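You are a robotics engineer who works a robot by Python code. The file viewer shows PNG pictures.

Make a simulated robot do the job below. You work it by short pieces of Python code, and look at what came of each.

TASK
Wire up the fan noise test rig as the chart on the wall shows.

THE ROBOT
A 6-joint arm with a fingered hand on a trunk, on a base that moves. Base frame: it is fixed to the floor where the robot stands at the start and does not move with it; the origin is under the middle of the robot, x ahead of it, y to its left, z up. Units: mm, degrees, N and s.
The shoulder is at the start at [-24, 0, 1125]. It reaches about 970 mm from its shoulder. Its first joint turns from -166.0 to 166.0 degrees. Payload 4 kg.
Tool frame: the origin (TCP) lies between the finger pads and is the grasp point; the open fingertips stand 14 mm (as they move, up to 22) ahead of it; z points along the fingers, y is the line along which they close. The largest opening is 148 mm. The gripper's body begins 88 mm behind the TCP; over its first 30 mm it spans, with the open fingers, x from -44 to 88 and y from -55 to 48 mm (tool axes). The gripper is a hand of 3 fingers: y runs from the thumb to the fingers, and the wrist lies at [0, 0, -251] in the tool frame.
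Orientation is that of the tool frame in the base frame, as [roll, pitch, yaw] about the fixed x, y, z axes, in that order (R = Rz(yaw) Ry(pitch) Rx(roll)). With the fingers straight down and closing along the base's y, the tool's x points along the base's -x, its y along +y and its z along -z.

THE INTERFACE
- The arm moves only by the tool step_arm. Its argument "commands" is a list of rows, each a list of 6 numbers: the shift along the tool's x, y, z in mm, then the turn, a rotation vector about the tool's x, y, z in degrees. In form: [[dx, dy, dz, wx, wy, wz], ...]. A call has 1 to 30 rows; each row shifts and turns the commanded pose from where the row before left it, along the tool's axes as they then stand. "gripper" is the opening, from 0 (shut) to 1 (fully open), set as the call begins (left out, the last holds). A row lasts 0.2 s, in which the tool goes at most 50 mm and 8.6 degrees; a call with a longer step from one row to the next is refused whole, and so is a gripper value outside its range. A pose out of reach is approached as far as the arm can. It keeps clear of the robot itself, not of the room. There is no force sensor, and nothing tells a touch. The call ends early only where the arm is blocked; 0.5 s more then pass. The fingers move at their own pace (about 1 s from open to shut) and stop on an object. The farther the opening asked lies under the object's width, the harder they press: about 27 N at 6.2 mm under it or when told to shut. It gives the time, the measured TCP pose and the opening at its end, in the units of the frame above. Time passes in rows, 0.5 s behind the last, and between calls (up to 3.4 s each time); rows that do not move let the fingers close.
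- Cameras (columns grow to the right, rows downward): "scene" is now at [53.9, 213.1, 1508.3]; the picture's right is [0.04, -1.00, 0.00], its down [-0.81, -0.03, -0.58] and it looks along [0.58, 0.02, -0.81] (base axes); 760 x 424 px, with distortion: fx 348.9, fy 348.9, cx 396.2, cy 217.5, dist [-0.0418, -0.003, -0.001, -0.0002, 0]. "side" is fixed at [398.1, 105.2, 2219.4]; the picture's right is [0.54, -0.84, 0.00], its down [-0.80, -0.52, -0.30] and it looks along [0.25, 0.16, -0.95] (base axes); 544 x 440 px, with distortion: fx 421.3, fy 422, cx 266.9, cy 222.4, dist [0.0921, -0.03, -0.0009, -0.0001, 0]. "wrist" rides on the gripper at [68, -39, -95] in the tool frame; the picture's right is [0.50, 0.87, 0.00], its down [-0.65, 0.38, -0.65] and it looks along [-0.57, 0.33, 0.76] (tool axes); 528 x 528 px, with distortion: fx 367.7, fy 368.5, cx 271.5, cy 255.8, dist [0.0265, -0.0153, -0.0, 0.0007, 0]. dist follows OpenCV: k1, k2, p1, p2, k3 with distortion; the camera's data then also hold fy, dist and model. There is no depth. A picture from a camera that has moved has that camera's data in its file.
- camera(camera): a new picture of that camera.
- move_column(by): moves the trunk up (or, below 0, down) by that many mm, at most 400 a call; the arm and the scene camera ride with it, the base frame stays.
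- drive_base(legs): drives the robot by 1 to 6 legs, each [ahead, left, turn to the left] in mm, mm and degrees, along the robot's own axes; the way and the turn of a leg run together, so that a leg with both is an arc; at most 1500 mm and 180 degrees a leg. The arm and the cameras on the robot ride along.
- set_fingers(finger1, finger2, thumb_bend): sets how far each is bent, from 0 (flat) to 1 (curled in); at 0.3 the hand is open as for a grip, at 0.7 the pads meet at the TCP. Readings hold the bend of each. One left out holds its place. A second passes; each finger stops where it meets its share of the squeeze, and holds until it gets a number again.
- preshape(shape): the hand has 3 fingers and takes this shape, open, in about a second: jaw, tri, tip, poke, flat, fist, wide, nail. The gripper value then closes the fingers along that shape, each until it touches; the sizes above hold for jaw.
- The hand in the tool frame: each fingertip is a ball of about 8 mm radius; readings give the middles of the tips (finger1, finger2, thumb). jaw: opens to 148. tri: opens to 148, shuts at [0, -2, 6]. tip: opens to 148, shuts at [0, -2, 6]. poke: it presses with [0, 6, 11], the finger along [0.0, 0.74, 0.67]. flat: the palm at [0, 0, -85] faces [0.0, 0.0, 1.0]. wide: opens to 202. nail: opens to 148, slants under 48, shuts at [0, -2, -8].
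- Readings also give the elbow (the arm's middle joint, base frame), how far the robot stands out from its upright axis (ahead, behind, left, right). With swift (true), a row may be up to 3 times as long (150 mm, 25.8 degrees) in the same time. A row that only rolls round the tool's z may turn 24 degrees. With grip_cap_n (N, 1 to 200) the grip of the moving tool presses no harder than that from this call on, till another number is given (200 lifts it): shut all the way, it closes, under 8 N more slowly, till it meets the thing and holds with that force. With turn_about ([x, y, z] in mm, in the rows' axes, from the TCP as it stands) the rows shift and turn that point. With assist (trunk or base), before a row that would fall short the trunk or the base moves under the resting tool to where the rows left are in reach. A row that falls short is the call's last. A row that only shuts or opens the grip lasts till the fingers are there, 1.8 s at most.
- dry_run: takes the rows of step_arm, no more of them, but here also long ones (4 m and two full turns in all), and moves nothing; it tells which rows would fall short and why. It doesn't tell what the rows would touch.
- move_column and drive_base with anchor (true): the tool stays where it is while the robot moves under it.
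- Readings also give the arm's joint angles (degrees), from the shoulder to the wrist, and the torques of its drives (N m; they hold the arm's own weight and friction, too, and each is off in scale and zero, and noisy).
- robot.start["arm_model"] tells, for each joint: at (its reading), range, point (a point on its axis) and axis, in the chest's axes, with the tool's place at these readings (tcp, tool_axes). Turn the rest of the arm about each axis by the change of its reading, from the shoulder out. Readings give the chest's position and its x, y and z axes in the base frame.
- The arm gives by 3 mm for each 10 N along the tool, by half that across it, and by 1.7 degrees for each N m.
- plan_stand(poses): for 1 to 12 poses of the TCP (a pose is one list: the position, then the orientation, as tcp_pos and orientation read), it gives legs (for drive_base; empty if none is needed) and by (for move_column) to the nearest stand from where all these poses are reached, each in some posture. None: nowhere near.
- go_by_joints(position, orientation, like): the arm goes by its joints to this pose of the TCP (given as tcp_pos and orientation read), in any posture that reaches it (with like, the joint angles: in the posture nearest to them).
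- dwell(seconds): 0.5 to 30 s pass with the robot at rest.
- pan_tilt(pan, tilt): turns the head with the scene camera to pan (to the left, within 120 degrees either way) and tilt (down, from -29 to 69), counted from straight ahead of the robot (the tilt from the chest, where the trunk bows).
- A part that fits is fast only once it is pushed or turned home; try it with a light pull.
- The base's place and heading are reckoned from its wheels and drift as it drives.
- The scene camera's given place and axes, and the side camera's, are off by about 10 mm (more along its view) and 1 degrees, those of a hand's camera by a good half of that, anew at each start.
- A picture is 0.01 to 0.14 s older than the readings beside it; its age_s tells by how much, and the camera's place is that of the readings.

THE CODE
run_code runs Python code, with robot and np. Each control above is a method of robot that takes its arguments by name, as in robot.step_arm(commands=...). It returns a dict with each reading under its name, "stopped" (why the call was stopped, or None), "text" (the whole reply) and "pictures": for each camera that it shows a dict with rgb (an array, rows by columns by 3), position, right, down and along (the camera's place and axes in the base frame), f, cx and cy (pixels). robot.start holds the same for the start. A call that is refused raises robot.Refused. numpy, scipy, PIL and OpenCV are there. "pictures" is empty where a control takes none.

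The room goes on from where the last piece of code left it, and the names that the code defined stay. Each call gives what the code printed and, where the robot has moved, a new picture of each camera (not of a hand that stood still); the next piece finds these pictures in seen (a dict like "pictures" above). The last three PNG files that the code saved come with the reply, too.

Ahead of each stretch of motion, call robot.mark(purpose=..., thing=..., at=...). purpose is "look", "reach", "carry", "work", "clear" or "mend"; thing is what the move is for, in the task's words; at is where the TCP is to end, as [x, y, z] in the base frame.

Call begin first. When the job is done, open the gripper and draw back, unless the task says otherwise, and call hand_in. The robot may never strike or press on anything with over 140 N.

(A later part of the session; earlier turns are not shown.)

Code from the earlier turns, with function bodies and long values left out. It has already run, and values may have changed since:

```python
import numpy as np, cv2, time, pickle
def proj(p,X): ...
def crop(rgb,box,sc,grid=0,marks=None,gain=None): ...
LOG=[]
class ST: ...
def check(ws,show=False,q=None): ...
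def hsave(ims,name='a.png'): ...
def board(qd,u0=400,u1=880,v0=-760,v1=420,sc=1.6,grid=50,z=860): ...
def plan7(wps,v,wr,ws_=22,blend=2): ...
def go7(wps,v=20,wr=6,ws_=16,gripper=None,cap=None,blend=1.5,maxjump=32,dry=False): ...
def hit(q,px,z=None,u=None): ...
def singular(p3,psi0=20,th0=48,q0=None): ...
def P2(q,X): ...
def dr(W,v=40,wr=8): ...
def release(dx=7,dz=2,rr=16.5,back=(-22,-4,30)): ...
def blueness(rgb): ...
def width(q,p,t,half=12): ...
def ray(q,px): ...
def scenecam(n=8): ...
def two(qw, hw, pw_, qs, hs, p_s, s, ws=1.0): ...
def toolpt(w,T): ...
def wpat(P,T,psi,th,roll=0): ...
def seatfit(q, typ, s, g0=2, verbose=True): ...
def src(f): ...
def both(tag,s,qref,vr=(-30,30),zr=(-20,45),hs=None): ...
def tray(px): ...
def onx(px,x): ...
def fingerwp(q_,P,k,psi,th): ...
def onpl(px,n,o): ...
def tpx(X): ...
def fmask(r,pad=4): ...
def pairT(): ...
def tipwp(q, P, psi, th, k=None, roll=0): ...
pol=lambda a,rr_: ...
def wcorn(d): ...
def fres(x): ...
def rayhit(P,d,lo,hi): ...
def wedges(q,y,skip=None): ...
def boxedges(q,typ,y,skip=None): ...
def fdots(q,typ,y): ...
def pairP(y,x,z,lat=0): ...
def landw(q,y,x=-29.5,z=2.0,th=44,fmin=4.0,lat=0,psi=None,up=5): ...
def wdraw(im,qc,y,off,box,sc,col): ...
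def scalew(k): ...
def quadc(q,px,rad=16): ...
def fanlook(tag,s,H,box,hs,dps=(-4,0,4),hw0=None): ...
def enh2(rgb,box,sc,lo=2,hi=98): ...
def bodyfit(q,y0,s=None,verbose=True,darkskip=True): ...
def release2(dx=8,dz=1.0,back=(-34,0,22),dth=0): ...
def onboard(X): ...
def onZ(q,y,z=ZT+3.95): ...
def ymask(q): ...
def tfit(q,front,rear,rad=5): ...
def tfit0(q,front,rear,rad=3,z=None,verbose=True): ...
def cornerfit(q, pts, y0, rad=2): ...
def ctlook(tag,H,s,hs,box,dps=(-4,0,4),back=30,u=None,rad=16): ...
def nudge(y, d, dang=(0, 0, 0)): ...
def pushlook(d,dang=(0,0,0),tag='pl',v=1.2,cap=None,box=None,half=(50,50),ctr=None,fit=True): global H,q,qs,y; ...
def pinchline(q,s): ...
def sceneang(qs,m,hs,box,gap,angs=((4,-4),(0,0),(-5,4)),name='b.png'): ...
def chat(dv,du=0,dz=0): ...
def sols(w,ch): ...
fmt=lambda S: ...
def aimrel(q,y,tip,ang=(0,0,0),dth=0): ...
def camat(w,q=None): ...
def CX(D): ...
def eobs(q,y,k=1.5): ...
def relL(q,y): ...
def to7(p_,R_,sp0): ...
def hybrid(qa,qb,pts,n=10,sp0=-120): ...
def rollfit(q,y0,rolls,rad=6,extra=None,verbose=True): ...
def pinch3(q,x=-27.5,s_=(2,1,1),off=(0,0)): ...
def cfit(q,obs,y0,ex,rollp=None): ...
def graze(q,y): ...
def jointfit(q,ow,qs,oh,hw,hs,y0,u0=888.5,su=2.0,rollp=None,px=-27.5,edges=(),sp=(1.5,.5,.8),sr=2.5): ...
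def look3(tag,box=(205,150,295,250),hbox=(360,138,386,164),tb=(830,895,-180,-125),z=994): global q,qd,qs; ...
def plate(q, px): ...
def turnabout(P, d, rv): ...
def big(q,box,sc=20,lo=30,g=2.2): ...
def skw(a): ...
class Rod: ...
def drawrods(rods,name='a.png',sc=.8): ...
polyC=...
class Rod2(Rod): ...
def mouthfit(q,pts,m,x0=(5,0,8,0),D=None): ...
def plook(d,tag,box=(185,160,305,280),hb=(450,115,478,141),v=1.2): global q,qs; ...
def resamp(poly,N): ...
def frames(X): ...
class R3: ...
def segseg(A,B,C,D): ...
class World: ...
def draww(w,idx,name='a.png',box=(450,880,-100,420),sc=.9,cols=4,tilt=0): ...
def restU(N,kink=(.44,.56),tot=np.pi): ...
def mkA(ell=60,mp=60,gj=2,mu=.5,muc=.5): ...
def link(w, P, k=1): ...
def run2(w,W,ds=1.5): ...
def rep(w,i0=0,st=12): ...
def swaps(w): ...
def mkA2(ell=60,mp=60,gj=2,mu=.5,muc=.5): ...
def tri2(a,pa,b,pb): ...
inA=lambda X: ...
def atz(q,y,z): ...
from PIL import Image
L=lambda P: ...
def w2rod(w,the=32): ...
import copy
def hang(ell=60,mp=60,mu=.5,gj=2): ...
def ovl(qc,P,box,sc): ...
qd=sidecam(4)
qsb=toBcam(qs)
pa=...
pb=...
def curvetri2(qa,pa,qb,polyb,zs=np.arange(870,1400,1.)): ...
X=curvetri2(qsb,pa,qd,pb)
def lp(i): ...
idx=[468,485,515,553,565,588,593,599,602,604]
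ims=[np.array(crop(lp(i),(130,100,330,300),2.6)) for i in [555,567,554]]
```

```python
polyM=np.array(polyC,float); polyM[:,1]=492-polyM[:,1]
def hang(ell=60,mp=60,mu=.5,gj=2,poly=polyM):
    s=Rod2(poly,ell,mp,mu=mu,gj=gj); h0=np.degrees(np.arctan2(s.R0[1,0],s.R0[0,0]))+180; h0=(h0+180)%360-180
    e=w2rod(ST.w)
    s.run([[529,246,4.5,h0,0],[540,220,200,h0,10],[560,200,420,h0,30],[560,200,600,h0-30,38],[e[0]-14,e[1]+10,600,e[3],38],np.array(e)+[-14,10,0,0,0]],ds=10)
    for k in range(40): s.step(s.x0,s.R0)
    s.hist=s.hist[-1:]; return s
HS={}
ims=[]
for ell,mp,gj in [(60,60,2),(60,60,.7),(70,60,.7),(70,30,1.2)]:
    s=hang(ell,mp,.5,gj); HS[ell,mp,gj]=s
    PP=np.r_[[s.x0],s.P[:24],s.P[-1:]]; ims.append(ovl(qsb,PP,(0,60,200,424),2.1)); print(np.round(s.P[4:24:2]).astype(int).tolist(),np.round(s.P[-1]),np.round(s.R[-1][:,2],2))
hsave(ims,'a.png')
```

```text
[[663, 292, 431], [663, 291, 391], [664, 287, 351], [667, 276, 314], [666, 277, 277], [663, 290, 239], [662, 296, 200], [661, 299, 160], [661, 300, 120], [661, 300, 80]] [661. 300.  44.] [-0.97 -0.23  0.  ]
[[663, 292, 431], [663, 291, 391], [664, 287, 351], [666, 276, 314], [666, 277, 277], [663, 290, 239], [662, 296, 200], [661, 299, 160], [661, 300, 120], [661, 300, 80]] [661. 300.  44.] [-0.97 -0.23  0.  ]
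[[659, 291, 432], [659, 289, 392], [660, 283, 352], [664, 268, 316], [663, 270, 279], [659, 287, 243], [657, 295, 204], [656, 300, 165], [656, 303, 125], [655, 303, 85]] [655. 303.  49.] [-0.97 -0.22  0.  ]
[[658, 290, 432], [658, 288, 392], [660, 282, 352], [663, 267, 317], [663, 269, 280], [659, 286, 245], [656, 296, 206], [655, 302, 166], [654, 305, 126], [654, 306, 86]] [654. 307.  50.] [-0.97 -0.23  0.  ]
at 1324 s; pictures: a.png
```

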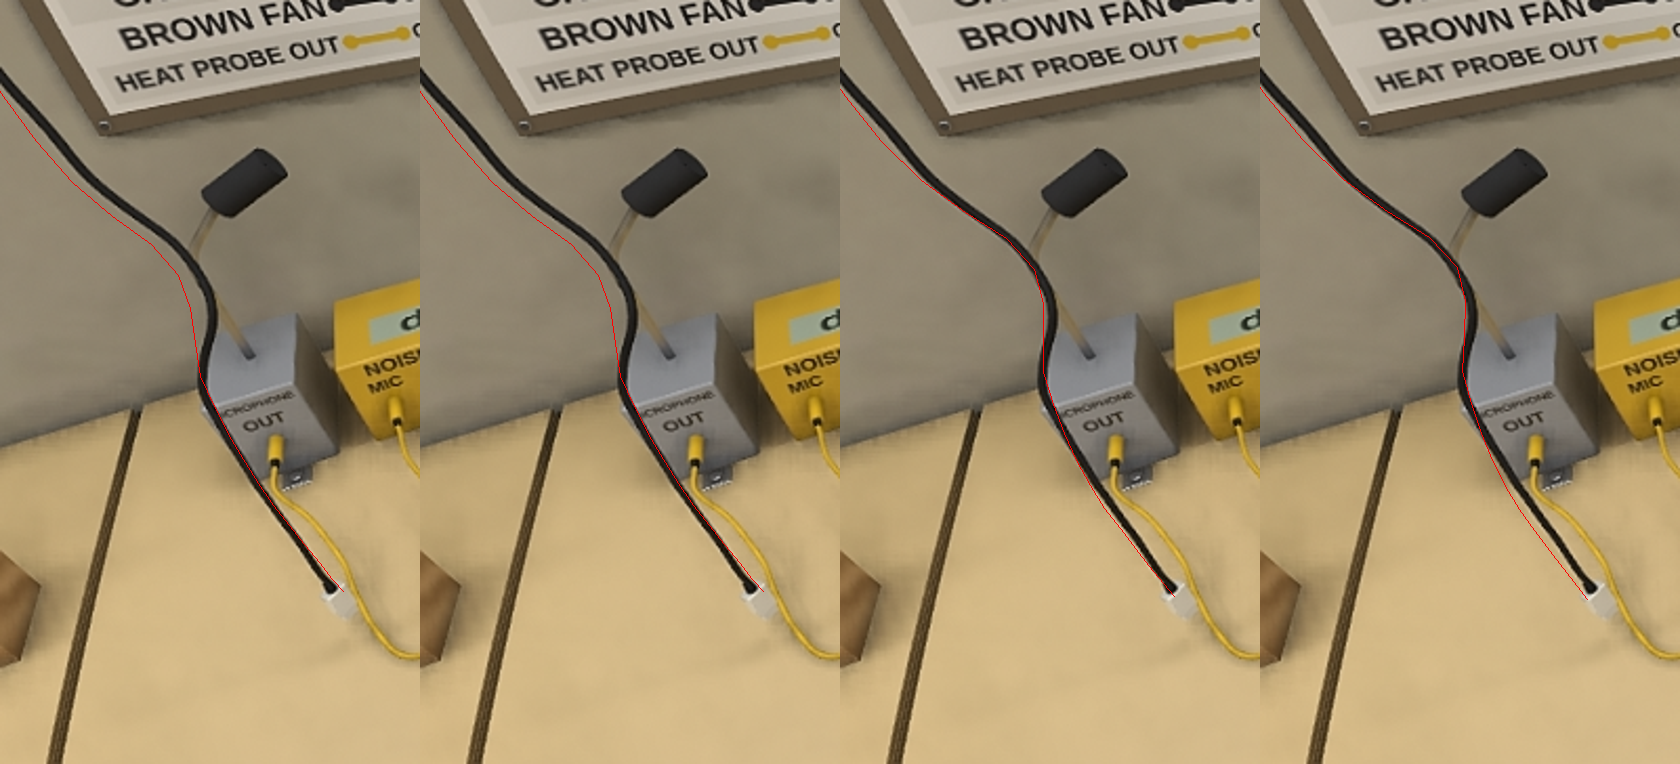

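```python
cands=[[(660,290,1400,-40,70,0),(640,290,1385,-80,70,0)],
[(660,290,1400,-40,65,0),(630,280,1380,-90,60,0)],
[(650,220,1400,-30,70,0),(610,160,1385,-80,65,0)],
[(650,200,1400,-30,70,0),(600,60,1385,-75,65,0)],
[(650,200,1400,-30,70,0),(600,0,1385,-70,70,0)],
[(650,320,1400,-30,70,0),(600,330,1385,-80,70,0)],
[(650,320,1400,-30,60,0),(600,330,1385,-80,50,0)],
[(650,220,1400,-30,60,0),(610,160,1385,-80,50,0)],
]
for W in cands: print(W[-1],end=' '); dr(W)
```

```text
(640, 290, 1385, -80, 70, 0) 13 [105.4  23.3] q1 min -69.0 would fall short: row 2, 3, 4, 5, 6, 7, 8, 9, 10, 11, 12, 13 (row 2: the arm would meet the robot's body; short by 2.0 mm and 8.0 degrees; no clear posture reaches the last pose from here; it does with the base 141.0 mm ahead and 141.0 to the left and the trunk moved by 150.0; with assist the robot looks for a place from which the rows are in reach)

(630, 280, 1380, -90, 60, 0) 15 [135.5  19. ] q1 min -68.0 would fall short: row 2, 3, 4, 5, 6, 7, 8, 9, 10, 11, 12, 13, 14, 15 (row 2: the arm would meet the robot's body; short by 2.0 mm and 7.0 degrees; no clear posture reaches the last pose from here; it does with the base 212.0 mm ahead and 212.0 to the left and the trunk moved by 150.0; with assist the robot looks for a place from which the rows are in reach)

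(610, 160, 1385, -80, 65, 0) 13 [66.4 22.3] q1 min -66.0 would fall short: row 2, 3, 4, 5, 6, 7, 8, 9, 10, 11, 12, 13 (row 2: the arm would meet the robot's body; short by 12.0 mm and 8.0 degrees; no clear posture reaches the last pose from here; it does with the base 141.0 mm ahead and 141.0 to the left; with assist the robot looks for a place from which the rows are in reach)

(600, 60, 1385, -75, 65, 0) 13 [40.7 10.9] q1 min -65.0 would fall short: row 2, 3, 4, 5, 6, 7 (row 2: the arm would meet the robot's body; short by 14.0 mm and 7.0 degrees; the last pose is in reach with the trunk moved by 100.0 mm; with assist the robot looks for a place from which the rows are in reach)

(600, 0, 1385, -70, 70, 0) 12 [1.4 7.5] q1 min -65.0 would fall short: row 2, 3, 4, 5, 6 (row 2: the arm would meet the robot's body; short by 15.0 mm and 8.0 degrees; another posture of the arm reaches the last pose; with assist the robot looks for a place from which the rows are in reach)

(600, 330, 1385, -80, 70, 0) 13 [114.3  16.7] q1 min -72.0 would fall short: row 2, 3, 4, 5, 6, 7, 8, 9, 10, 11, 12, 13 (row 2: the arm would meet the robot's body; short by 7.0 mm and 8.0 degrees; no clear posture reaches the last pose from here; it does with the base 0.0 mm ahead and 300.0 to the left and the trunk moved by 150.0; with assist the robot looks for a place from which the rows are in reach)

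(600, 330, 1385, -80, 50, 0) 14 [138.9  24.4] q1 min -73.0 would fall short: row 2, 3, 4, 5, 6, 7, 8, 9, 10, 11, 12, 13, 14 (row 2: the arm would meet the robot's body; short by 6.0 mm and 7.0 degrees; no clear posture reaches the last pose from here; it does with the base 0.0 mm ahead and 300.0 to the left and the trunk moved by 150.0; with assist the robot looks for a place from which the rows are in reach)

(610, 160, 1385, -80, 50, 0) 14 [92.5 14.3] q1 min -65.0 would fall short: row 2, 3, 4, 5, 6, 7, 8, 9, 10, 11, 12, 13, 14 (row 2: the arm would meet the robot's body; short by 11.0 mm and 7.0 degrees; no clear posture reaches the last pose from here; it does with the base 0.0 mm ahead and 200.0 to the left and the trunk moved by 150.0; with assist the robot looks for a place from which the rows are in reach)
at 1324 s; pictures: scene, wrist, side
```

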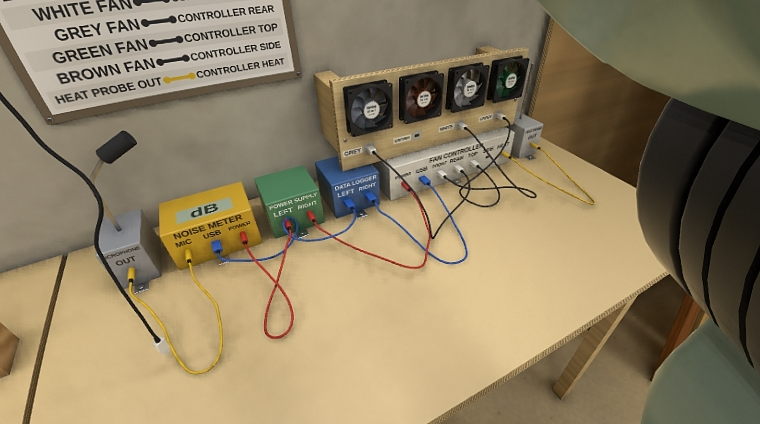

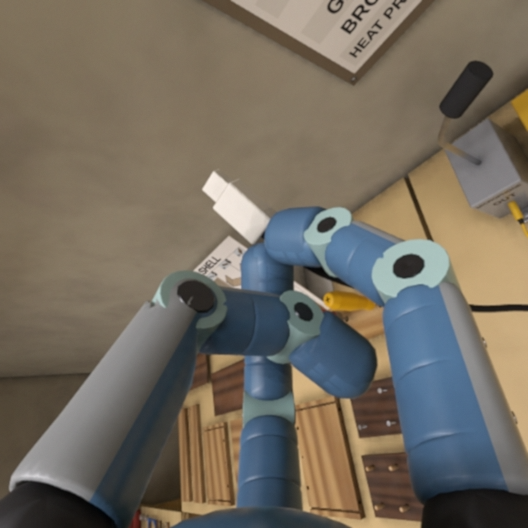

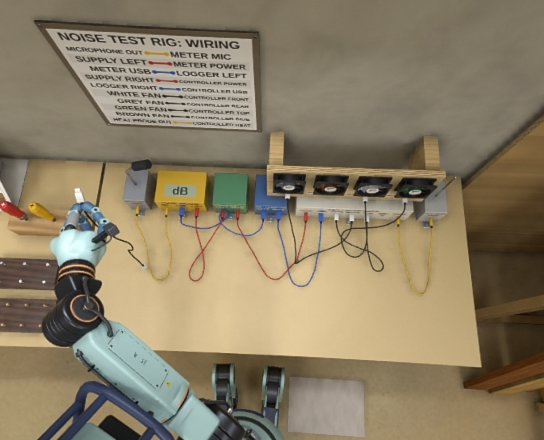

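```python
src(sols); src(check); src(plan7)
print([ (j['range']) for j in robot.start['arm_model']['joints']] if 'joints' in robot.start['arm_model'] else robot.start['arm_model'])
for w in [(772,-470,926,0,44,0),(810,-470,905,0,46,0),(810,-470,905,0,33,0),(620,-400,880,-40,34,0),(620,-400,880,-40,46,0),(620,-400,880,-60,46,0),(600,-330,960,-60,40,0),(600,-200,1150,-70,55,0),(620,-20,1390,-50,70,0),(620,-450,880,0,46,0),(620,-450,880,0,33,0)]:
    print(w,[np.round(s_).astype(int).tolist() for s_ in sols(np.array(w,float),ST.ch)])
```

```text
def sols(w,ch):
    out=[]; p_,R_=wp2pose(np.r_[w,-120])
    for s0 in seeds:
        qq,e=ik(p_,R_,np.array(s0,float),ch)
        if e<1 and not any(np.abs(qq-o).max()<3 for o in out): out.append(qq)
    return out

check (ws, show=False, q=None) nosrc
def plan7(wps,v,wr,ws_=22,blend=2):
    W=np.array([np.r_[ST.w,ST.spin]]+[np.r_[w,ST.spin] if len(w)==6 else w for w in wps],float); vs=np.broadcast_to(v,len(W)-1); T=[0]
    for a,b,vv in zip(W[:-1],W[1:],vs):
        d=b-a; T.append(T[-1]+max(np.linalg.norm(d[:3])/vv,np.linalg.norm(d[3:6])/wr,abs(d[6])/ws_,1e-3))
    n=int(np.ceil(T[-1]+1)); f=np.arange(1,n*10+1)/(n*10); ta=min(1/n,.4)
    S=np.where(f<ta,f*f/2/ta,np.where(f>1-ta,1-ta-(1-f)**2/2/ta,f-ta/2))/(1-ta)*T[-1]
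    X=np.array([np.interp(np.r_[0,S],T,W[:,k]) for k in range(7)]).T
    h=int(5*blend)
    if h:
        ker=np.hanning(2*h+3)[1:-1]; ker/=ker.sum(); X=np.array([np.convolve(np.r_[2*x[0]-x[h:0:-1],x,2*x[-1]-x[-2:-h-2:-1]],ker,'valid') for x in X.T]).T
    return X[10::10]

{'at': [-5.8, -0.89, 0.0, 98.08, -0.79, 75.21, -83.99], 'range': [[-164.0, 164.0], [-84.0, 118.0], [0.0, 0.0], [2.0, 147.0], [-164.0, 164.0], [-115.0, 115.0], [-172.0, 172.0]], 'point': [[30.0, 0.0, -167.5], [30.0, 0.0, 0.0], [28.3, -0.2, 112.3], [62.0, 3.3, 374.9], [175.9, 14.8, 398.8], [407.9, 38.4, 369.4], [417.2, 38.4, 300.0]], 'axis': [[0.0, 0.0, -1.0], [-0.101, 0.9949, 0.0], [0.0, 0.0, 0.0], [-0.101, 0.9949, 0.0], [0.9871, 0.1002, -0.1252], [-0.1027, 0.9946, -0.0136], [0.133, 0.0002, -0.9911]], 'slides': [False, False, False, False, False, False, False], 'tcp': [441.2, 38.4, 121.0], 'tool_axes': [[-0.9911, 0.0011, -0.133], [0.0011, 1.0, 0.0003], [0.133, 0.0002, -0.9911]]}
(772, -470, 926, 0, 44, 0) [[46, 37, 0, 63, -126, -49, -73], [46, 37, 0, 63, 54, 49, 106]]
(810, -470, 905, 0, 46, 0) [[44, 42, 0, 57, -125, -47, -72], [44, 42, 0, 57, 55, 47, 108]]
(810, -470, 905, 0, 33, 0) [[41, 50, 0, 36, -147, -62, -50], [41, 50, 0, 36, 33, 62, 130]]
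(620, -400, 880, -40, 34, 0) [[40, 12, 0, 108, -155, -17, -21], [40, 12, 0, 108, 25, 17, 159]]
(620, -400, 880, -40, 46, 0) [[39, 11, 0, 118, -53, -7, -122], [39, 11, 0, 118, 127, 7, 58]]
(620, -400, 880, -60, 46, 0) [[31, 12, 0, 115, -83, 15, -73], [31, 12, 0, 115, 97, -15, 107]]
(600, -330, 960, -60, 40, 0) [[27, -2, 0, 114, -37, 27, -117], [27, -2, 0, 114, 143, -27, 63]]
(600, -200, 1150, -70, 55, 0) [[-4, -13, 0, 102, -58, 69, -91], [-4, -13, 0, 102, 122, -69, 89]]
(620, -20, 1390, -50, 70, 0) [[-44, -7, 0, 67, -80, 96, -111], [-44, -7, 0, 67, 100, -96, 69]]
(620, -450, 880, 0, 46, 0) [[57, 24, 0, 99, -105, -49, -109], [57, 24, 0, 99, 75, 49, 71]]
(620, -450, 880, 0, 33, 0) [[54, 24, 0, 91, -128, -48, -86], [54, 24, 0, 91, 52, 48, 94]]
at 1324 s; pictures: none, as the robot has not moved
```

```python
for i in [468,474,476,478,500,503,515,518,519,524,553,555,556,560,565,567,568,574,578,582,599,604]:
    l=LOG[i]; r_=l['r']; T=np.array([r_['fingertips'][k] for k in ('finger1','finger2','thumb')]) if isinstance(r_['fingertips'],dict) else np.array(r_['fingertips'])
    print(i,l['tag'],np.round(l['w'],1),'gap %.1f'%np.linalg.norm(T[0]-T[1]),np.round((T[0]+T[1])/2,1))
ims=[np.array(crop(lp(i),(180,150,300,270),2.9)) for i in [474,478,518,524,555,560,567,582,599,604]]
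Image.fromarray(np.vstack([np.hstack(ims[:5]),np.hstack(ims[5:])])).save('a.png')
```

```text
468 d_c [ 636.  -509.8  902.9 -136.7   44.    -0. ] gap 14.1 [-0.4  2.   1. ]
474 d_i [ 839.4 -513.5  999.5    2.2   39.2   -0.3] gap 12.8 [-0.6  1.4  1.4]
476 d_k [ 844.4 -513.7  998.9    2.2   39.2   -0.3] gap 13.5 [-1.   1.9  1.4]
478 d_m [ 850.8 -514.4 1008.6    2.2   43.    -0.3] gap 14.9 [-1.1  5.   2.4]
500 e_s [ 774.9 -417.6  916.8    6.9   51.5   -0.3] gap 14.3 [1.2 1.4 1.8]
503 e_v [ 804.7 -418.9  910.1    6.9   52.9   -0.9] gap 14.1 [1.2 1.7 0.8]
515 b_c [ 525.1  111.7  903.7 -130.5   44.     0. ] gap 16.2 [0.9 4.8 2.1]
518 b_f [ 800.2 -370.9  917.8    4.2   35.4    4.3] gap 13.8 [-0.3  4.6  2. ]
519 b_g [ 805.9 -369.7  916.3    5.4   35.1    4.6] gap 13.8 [-0.3  4.6  2. ]
524 pl [ 828.  -370.8  918.9    5.4   35.1    4.6] gap 13.0 [-1.4 10.2  2.6]
553 c2h [ 489.7  264.2  903.5 -108.6   44.     0. ] gap 15.5 [-0.4  2.   1.2]
555 cf9 [ 796.8 -318.4  917.1   -0.6   36.7   -3.3] gap 15.1 [-0.3  2.3 -0.3]
556 cf2 [ 804.1 -316.9  912.7   -0.4   37.3   -3.5] gap 15.1 [-0.3  2.3 -0.3]
560 cfp4 [ 824.1 -317.4  915.7   -0.4   37.3   -3.5] gap 13.6 [-1.   7.2  0.8]
565 c1h [603.2  -0.2 905.5 108.1  46.    0. ] gap 15.3 [-0.4  3.   2.4]
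567 wf9 [ 829.9 -395.6 1004.5    0.2   44.3    9.4] gap 15.2 [-0.5  3.4  1.4]
568 wf2 [ 834.4 -398.2 1007.7    0.6   44.3   10.4] gap 15.2 [-0.5  3.4  1.4]
574 wfp4b [ 852.4 -396.3 1009.4    0.6   44.3   10.4] gap 12.9 [0.3 5.2 1.8]
578 wfc [ 841.1 -392.8 1001.9    0.    46.     0. ] gap 15.7 [-0.1  2.   1.5]
582 wfq4 [ 856.3 -393.3 1000.9    0.    46.     0. ] gap 16.2 [-1.3  5.5  2.4]
599 a3h [728.2  58.8 905.  -90.8  46.5   0. ] gap 14.4 [-1.  4.  3.]
604 x4 [ 670.  280. 1400.   15.   70.    0.] gap 13.3 [-0.4  3.8  3.2]
at 1324 s; pictures: a.png
```

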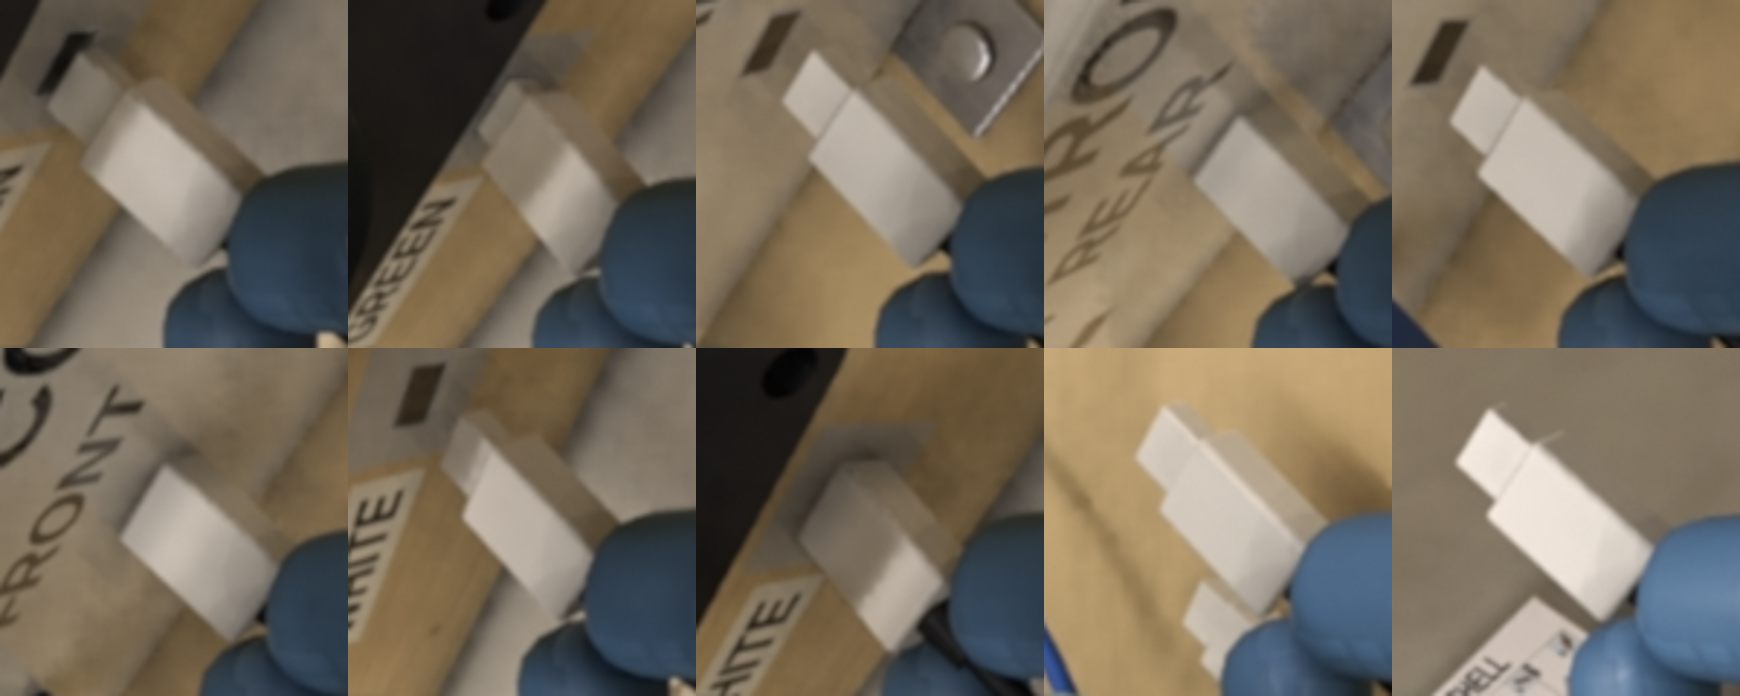

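```python
for i in range(599,605):
    l=LOG[i]; r_=l['r']; T=np.array([r_['fingertips'][k] for k in ('finger1','finger2','thumb')]) if isinstance(r_['fingertips'],dict) else np.array(r_['fingertips'])
    print(i,l['tag'],r_['time'],'gap %.1f'%np.linalg.norm(T[0]-T[1]),np.round((T[0]+T[1])/2,1))
paths={
'rev':[(655,280,1290,-5,65),(625,240,1180,-30,60),(580,150,1080,-62,52),(550,20,980,-85,42),(560,-130,925,-80,36),(590,-300,900,-70,34),(610,-400,890,-55,33)],
'rev2':[(650,270,1300,0,65),(600,190,1180,-30,55),(560,70,1060,-70,48),(550,-60,960,-88,40),(570,-220,915,-80,36),(610,-400,890,-55,33)],
'right':[(665,150,1395,20,70),(640,0,1390,5,70),(610,-60,1370,-30,68),(590,-150,1250,-65,58),(585,-260,1080,-75,48),(600,-360,930,-65,38),(610,-400,890,-55,33)],
'right2':[(660,150,1395,25,70),(620,20,1385,15,70),(590,-60,1300,-20,62),(580,-170,1170,-60,55),(585,-290,1020,-72,45),(610,-400,890,-55,33)],
}
rods=[]
for k,W in paths.items():
    print(k,end=' '); dr([tuple(w)+(0,) for w in W])
    for key in [(70,60,.7),(60,60,2)]:
        s=copy.deepcopy(HS[key]); e0=np.r_[s.x0,13.3,38]
        s.run([e0]+[w2rod(w) for w in W],ds=8); s.tag=' %s %s'%(k,key); rods.append(s); print(s.tag,s.res())
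drawrods(rods,'a.png',.8)
```

```text
599 a3h 1304.0 gap 14.4 [-1.  4.  3.]
600 ex1 1307.7 gap 14.4 [-1.  4.  3.]
601 x1 1313.1 gap 14.4 [-1.  4.  3.]
602 x2 1315.6 gap 13.3 [-0.4  3.8  3.2]
603 x3 1320.5 gap 13.3 [-0.4  3.8  3.2]
604 x4 1320.5 gap 13.3 [-0.4  3.8  3.2]
rev 27 [ 0.  20.7] q1 min -64.0 every row is in reach

 rev (70, 60, 0.7) [615, 29, 87, 0]
 rev (60, 60, 2) [615, 37, 88, 0]
rev2 26 [ 0.  20.7] q1 min -63.0 every row is in reach

 rev2 (70, 60, 0.7) [614, 28, 87, 0]
 rev2 (60, 60, 2) [611, 37, 88, 0]
right 29 [ 6.1 21.2] q1 min -54.0 would fall short: row 7 (row 7: joint 6 at its end (1 is at the shoulder); short by 32.0 mm and 2.0 degrees; another posture of the arm reaches the last pose; with assist the robot looks for a place from which the rows are in reach)

 right (70, 60, 0.7) [608, -71, 91, -180]
 right (60, 60, 2) [614, -68, 97, -180]
right2 27 [25.8 16.6] q1 min -54.0 would fall short: row 4, 5, 7 (row 4: joint 6 at its end (1 is at the shoulder); short by 21.0 mm and 1.0 degrees; another posture of the arm reaches the last pose; with assist the robot looks for a place from which the rows are in reach)

 right2 (70, 60, 0.7) [597, -6, 91, -178]
 right2 (60, 60, 2) [622, -5, 85, 0]
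at 1324 s; pictures: scene, wrist, side, a.png
```

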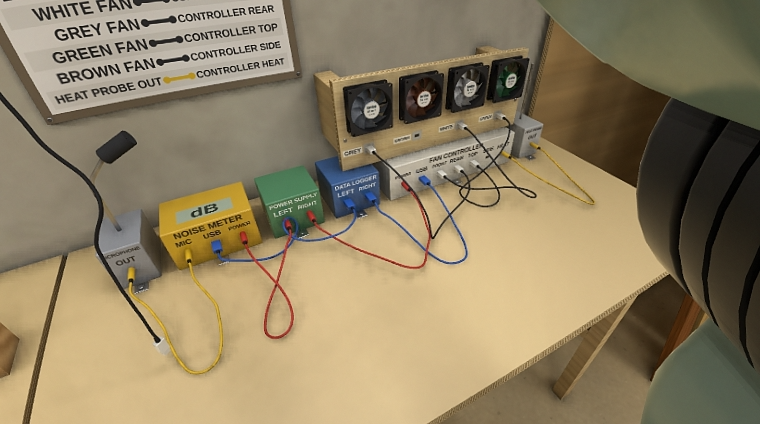

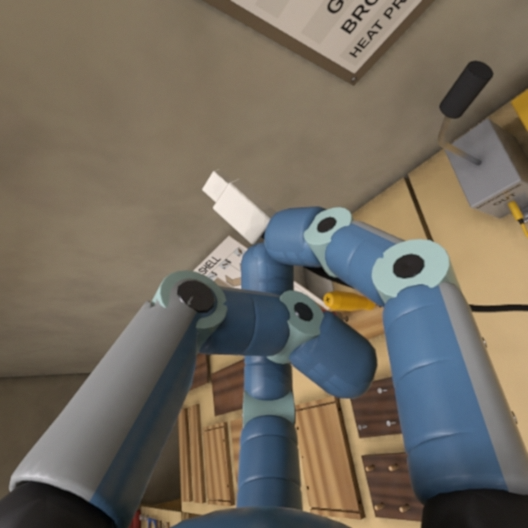

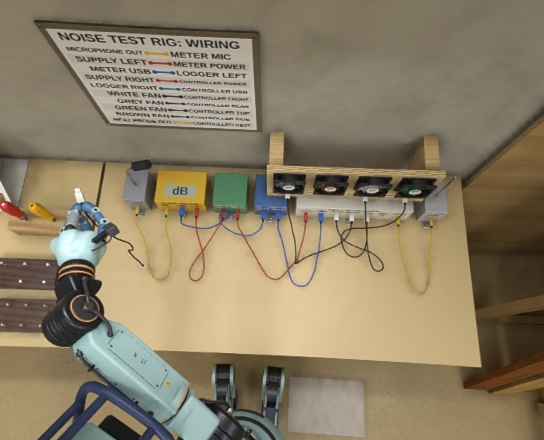

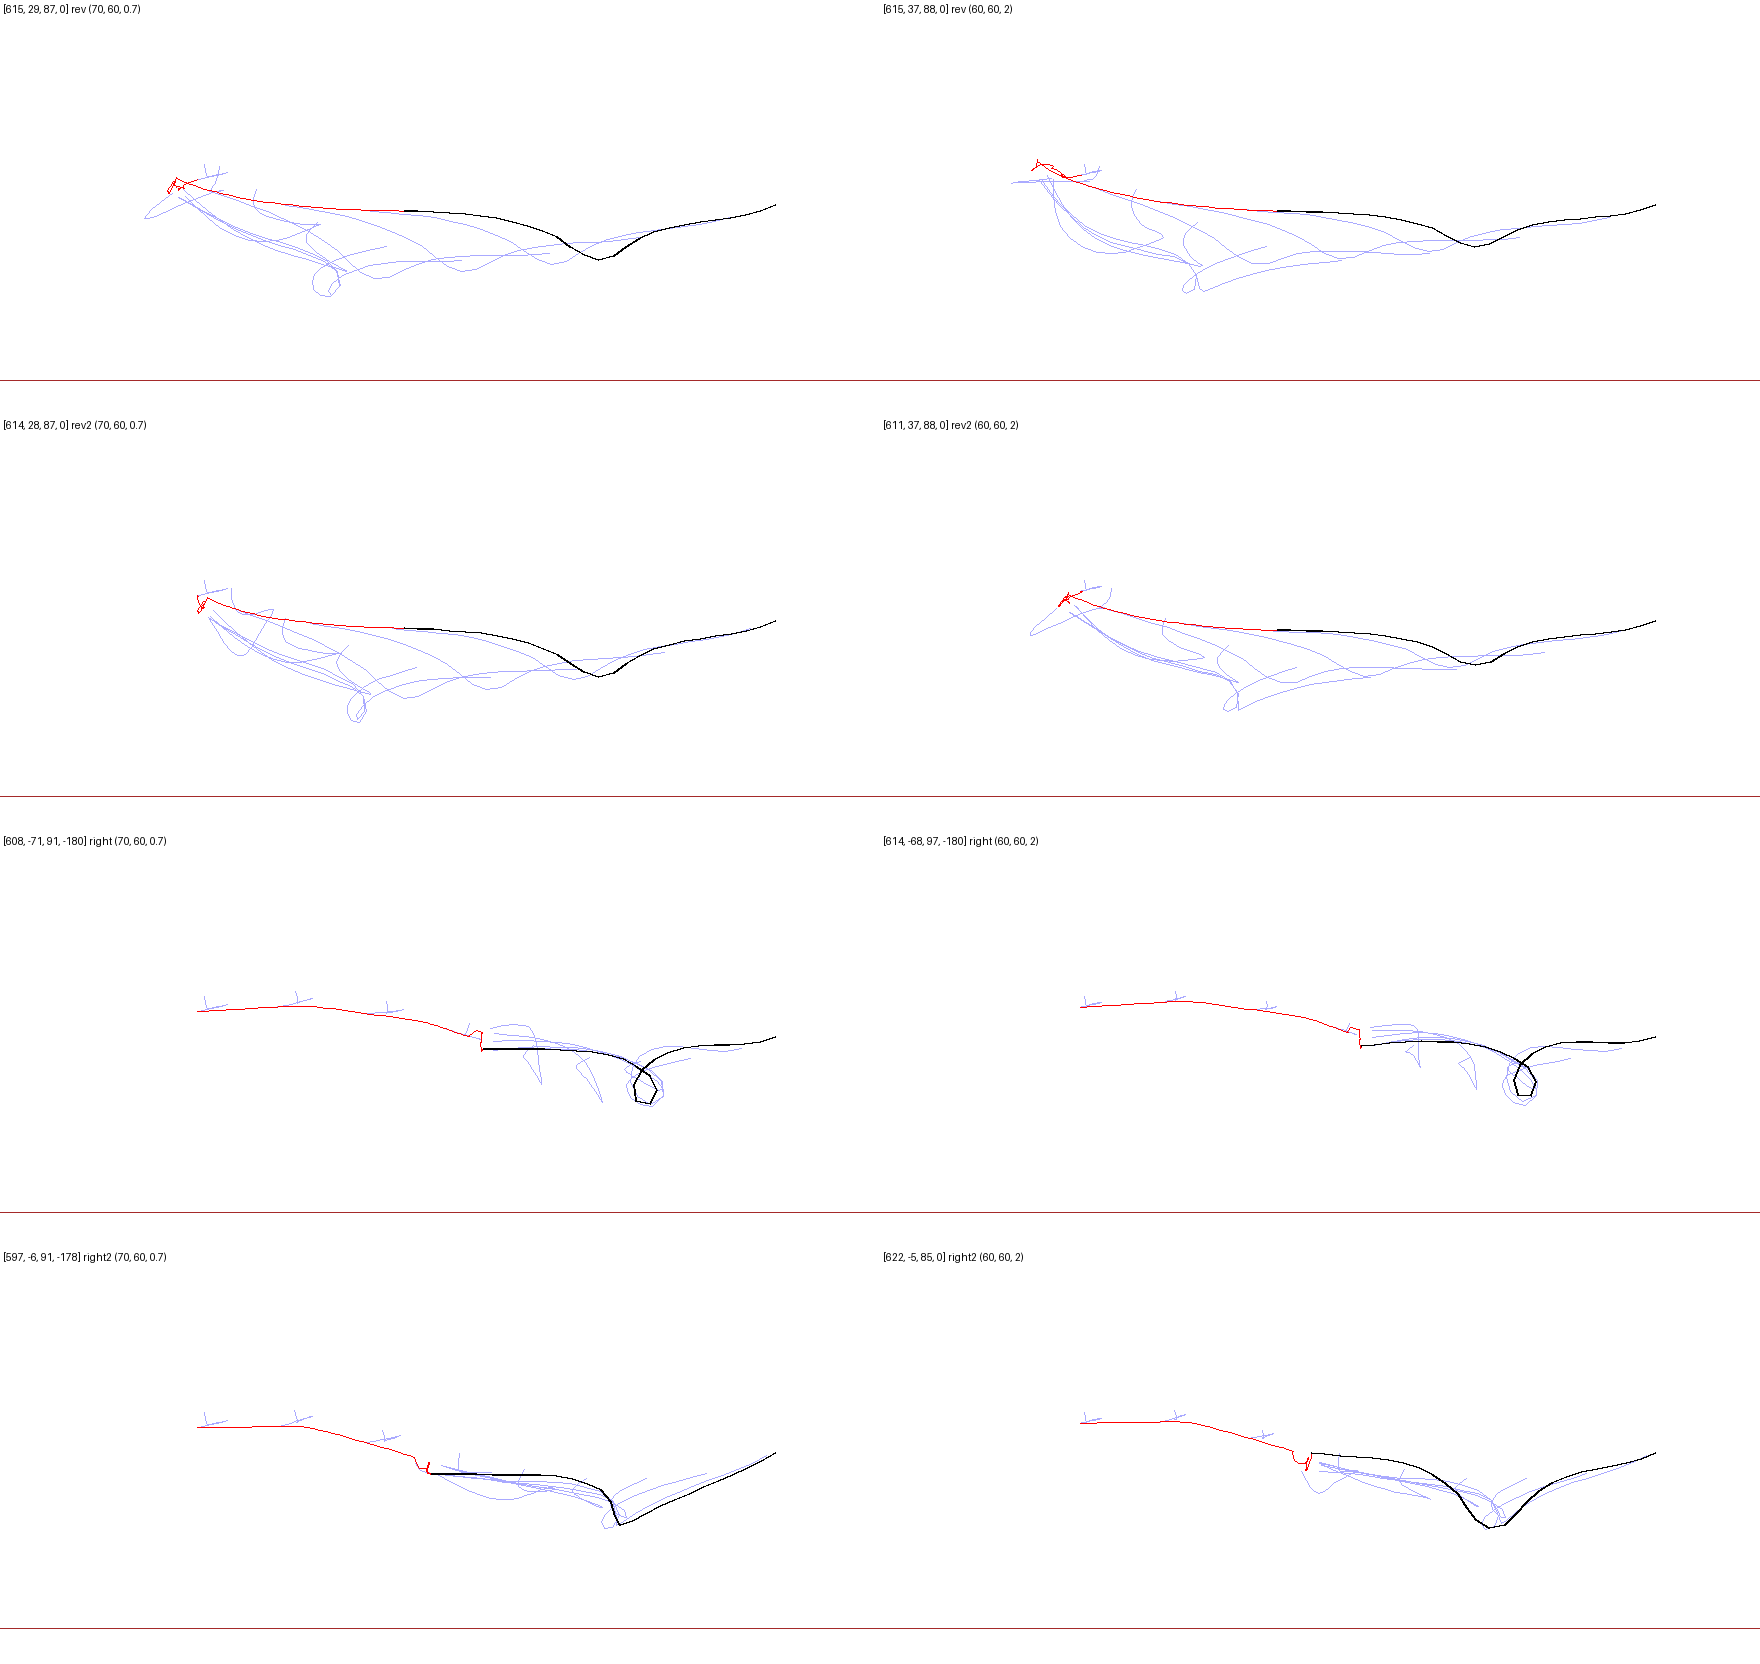

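```python
board(qd,420,900,-640,400,1.6,50,858).save('b.png')
S,qS=singular([600,-320,915],-25,45,q0=[25,0,0,122,-87,2,-85]); print(S,qS)
paths={
'r3':[(650,272,1300,0,65),(590,230,1180,-30,55),(520,130,1060,-72,48),(490,-10,965,-88,42),(520,-170,925,-70,42),tuple(S[:5])],
'r4':[(645,285,1310,5,65),(575,255,1190,-25,55),(500,170,1075,-70,48),(470,30,975,-92,42),(500,-150,925,-72,42),tuple(S[:5])],
}
rods=[]
HS[65,60,1.2]=hang(65,60,.8,1.2)
for k,W in paths.items():
    print(k,end=' '); dr([tuple(w)+(0,) for w in W])
    for key in [(70,60,.7),(60,60,2),(70,30,1.2),(65,60,1.2)]:
        s=copy.deepcopy(HS[key]); e0=np.r_[s.x0,13.3,38]
        s.run([e0]+[w2rod(w) for w in W+[(690,-440,940,-10,36),(772,-470,926,0,33)]],ds=8); s.tag=' %s %s'%(k,key); rods.append(s); 
        T=np.array([P[-1] for x0,P,R in s.hist]); print(s.tag,s.res(),[int(T[np.abs(T[:,1]-v_).argmin(),0]) for v_ in (300,240,160,80)])
drawrods(rods,'a.png',.8)
```

```text
[ 600.   -320.    915.    -39.93   44.9     0.  ] [ 32.17  -1.59   0.   126.38 -90.     0.   -80.56]
r3 26 [ 0.  21.5] q1 min -65.0 every row is in reach

 r3 (70, 60, 0.7) [613, -88, 103, 0] [642, 620, 597, 591]
 r3 (60, 60, 2) [610, -77, 104, 0] [660, 611, 594, 589]
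 r3 (70, 30, 1.2) [617, -93, 100, 0] [638, 626, 605, 597]
 r3 (65, 60, 1.2) [606, -71, 104, 0] [651, 606, 587, 584]
r4 28 [ 0.  19.9] q1 min -69.0 every row is in reach

 r4 (70, 60, 0.7) [606, -91, 104, 0] [641, 603, 582, 578]
 r4 (60, 60, 2) [602, -80, 105, 0] [660, 596, 579, 576]
 r4 (70, 30, 1.2) [607, -96, 102, 0] [637, 602, 583, 578]
 r4 (65, 60, 1.2) [600, -74, 105, 0] [639, 592, 575, 573]
at 1324 s; pictures: scene, wrist, side, b.png, a.png
```

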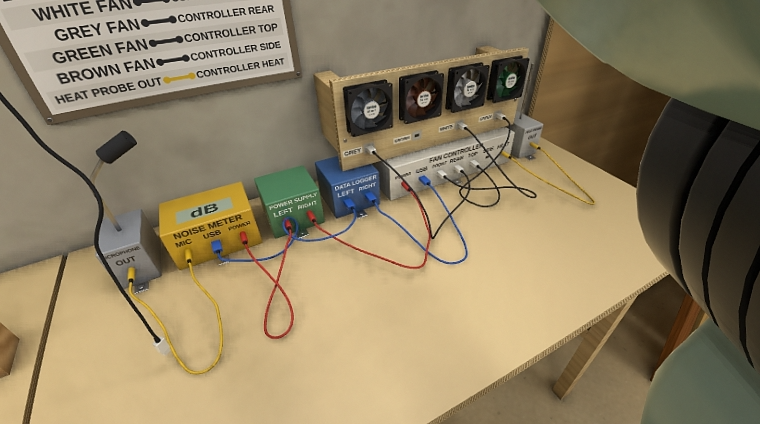

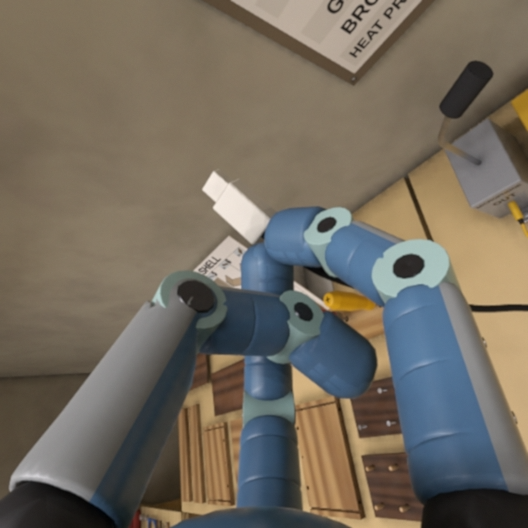

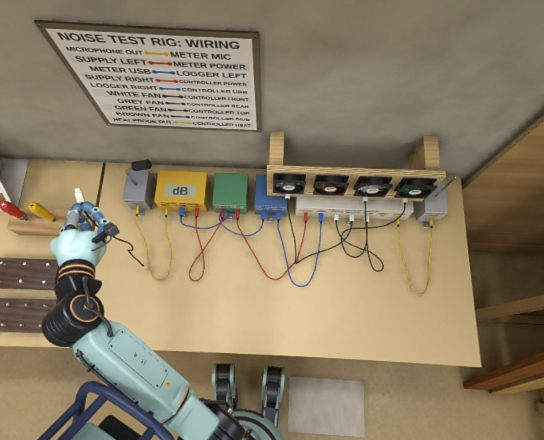

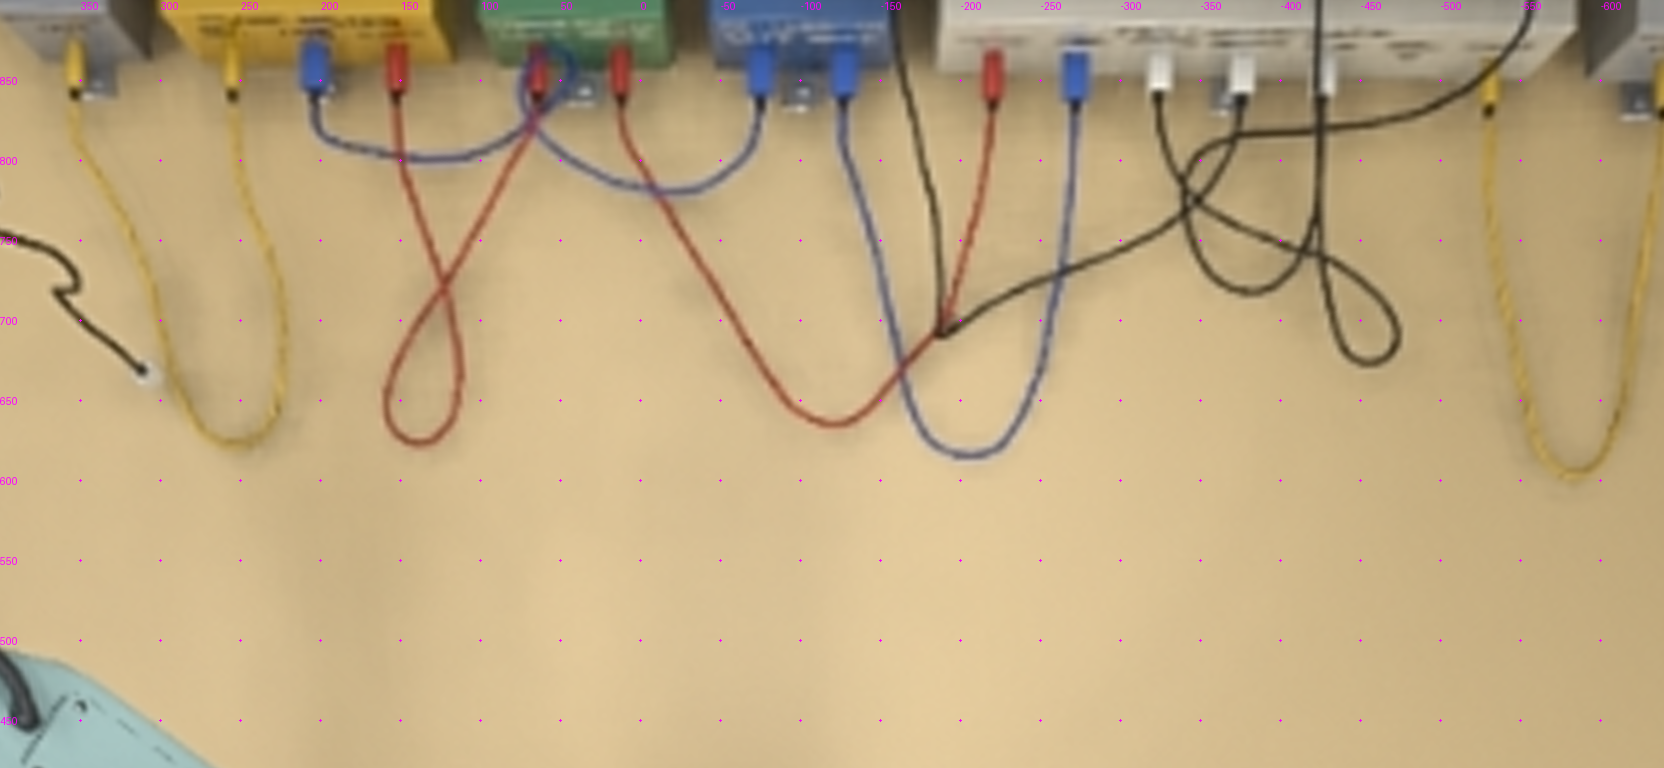

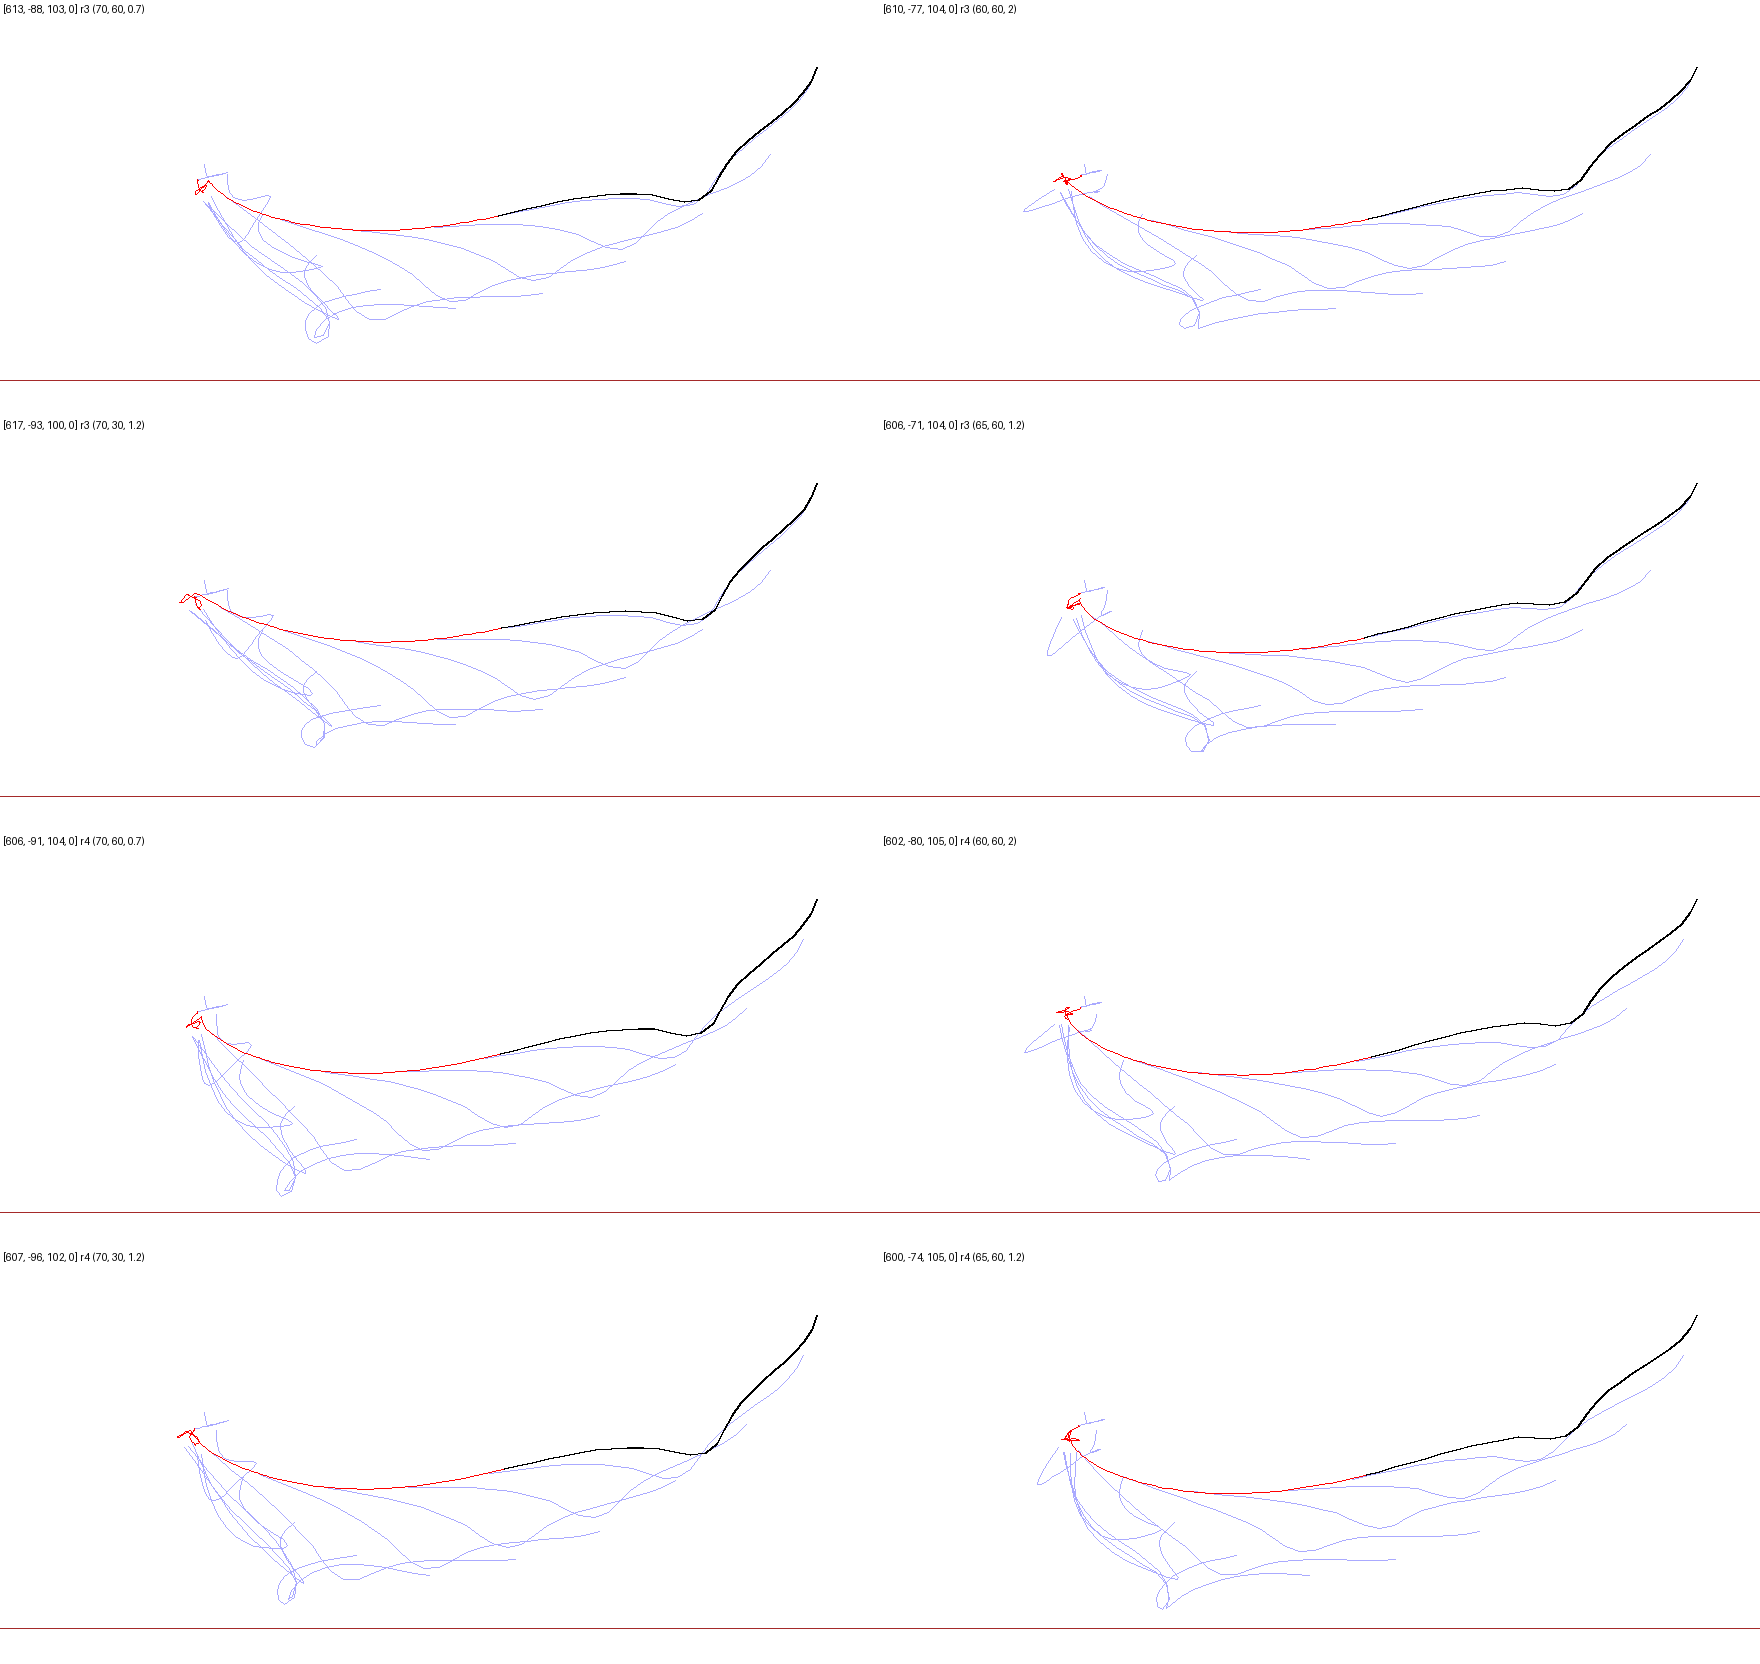

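```python
S,qS=singular([555,-345,915],-45,45,q0=[35,0,0,126,-87,2,-80]); print(S,qS)
d_=np.array([14,-28,1,8,0,0])
W5=[(662,312,1385,12,69,0),(640,315,1300,3,65,0),(570,275,1190,-25,55,0),(495,180,1075,-70,48,0),(465,30,975,-92,43,0),(485,-160,925,-78,43,0),tuple(S-d_),tuple(S),tuple(S+d_),(660,-462,945,-12,38,0)]
go7(W5,v=24,wr=6,dry=True)
dr(W5[:6])
rods=[]
for key in [(70,60,.7),(60,60,2),(70,30,1.2),(65,60,1.2)]:
    s=copy.deepcopy(HS[key]); e0=np.r_[s.x0,13.3,38]
    s.run([e0]+[w2rod(w) for w in W5+[(772,-470,926,0,33),(820,-470,912,0,33)]],ds=8); s.tag=' %s'%(key,); rods.append(s); 
    T=np.array([P[-1] for x0,P,R in s.hist]); print(s.tag,s.res(),[int(T[np.abs(T[:,1]-v_).argmin(),0]) for v_ in (300,240,160,80)],min(P[:,0].min() for x0,P,R in s.hist))
drawrods(rods,'a.png',.8)
```

```text
[ 555.   -345.    915.    -46.01   44.46    0.  ] [ 37.25  -3.74   0.   129.72 -90.     0.   -79.17]
dry 51 0.0 12.1 [[-59, 0, 59, -55, 57, -138], [-68, 2, 76, -70, 74, -108], [-70, 6, 84, -64, 98, -79], [-63, 7, 93, -47, 108, -49], [-48, -2, 112, -39, 96, -37], [-28, -11, 129, -47, 76, -46], [2, -14, 137, -62, 46, -65], [34, -5, 131, -83, 5, -81], [50, 14, 99, -124, -34, -70]] [  51.   21.    0.   86. -130.  -43.  -69.]
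24 [0.  8.6] q1 min -71.0 would fall short: row 1, 2, 3, 4, 5, 6, 7 (row 1: the arm would meet the robot's body; short by 8.0 mm and 1.0 degrees; another posture of the arm reaches the last pose; with assist the robot looks for a place from which the rows are in reach)

 (70, 60, 0.7) [588, -132, 110, 0] [623, 595, 574, 565] 430.62313372921085
 (60, 60, 2) [586, -118, 110, 0] [660, 601, 579, 568] 450.3663718045674
 (70, 30, 1.2) [589, -138, 109, 0] [624, 599, 578, 568] 445.15256951553755
 (65, 60, 1.2) [583, -113, 110, 0] [658, 589, 569, 560] 436.6370534123632
at 1324 s; pictures: scene, wrist, side, a.png
```

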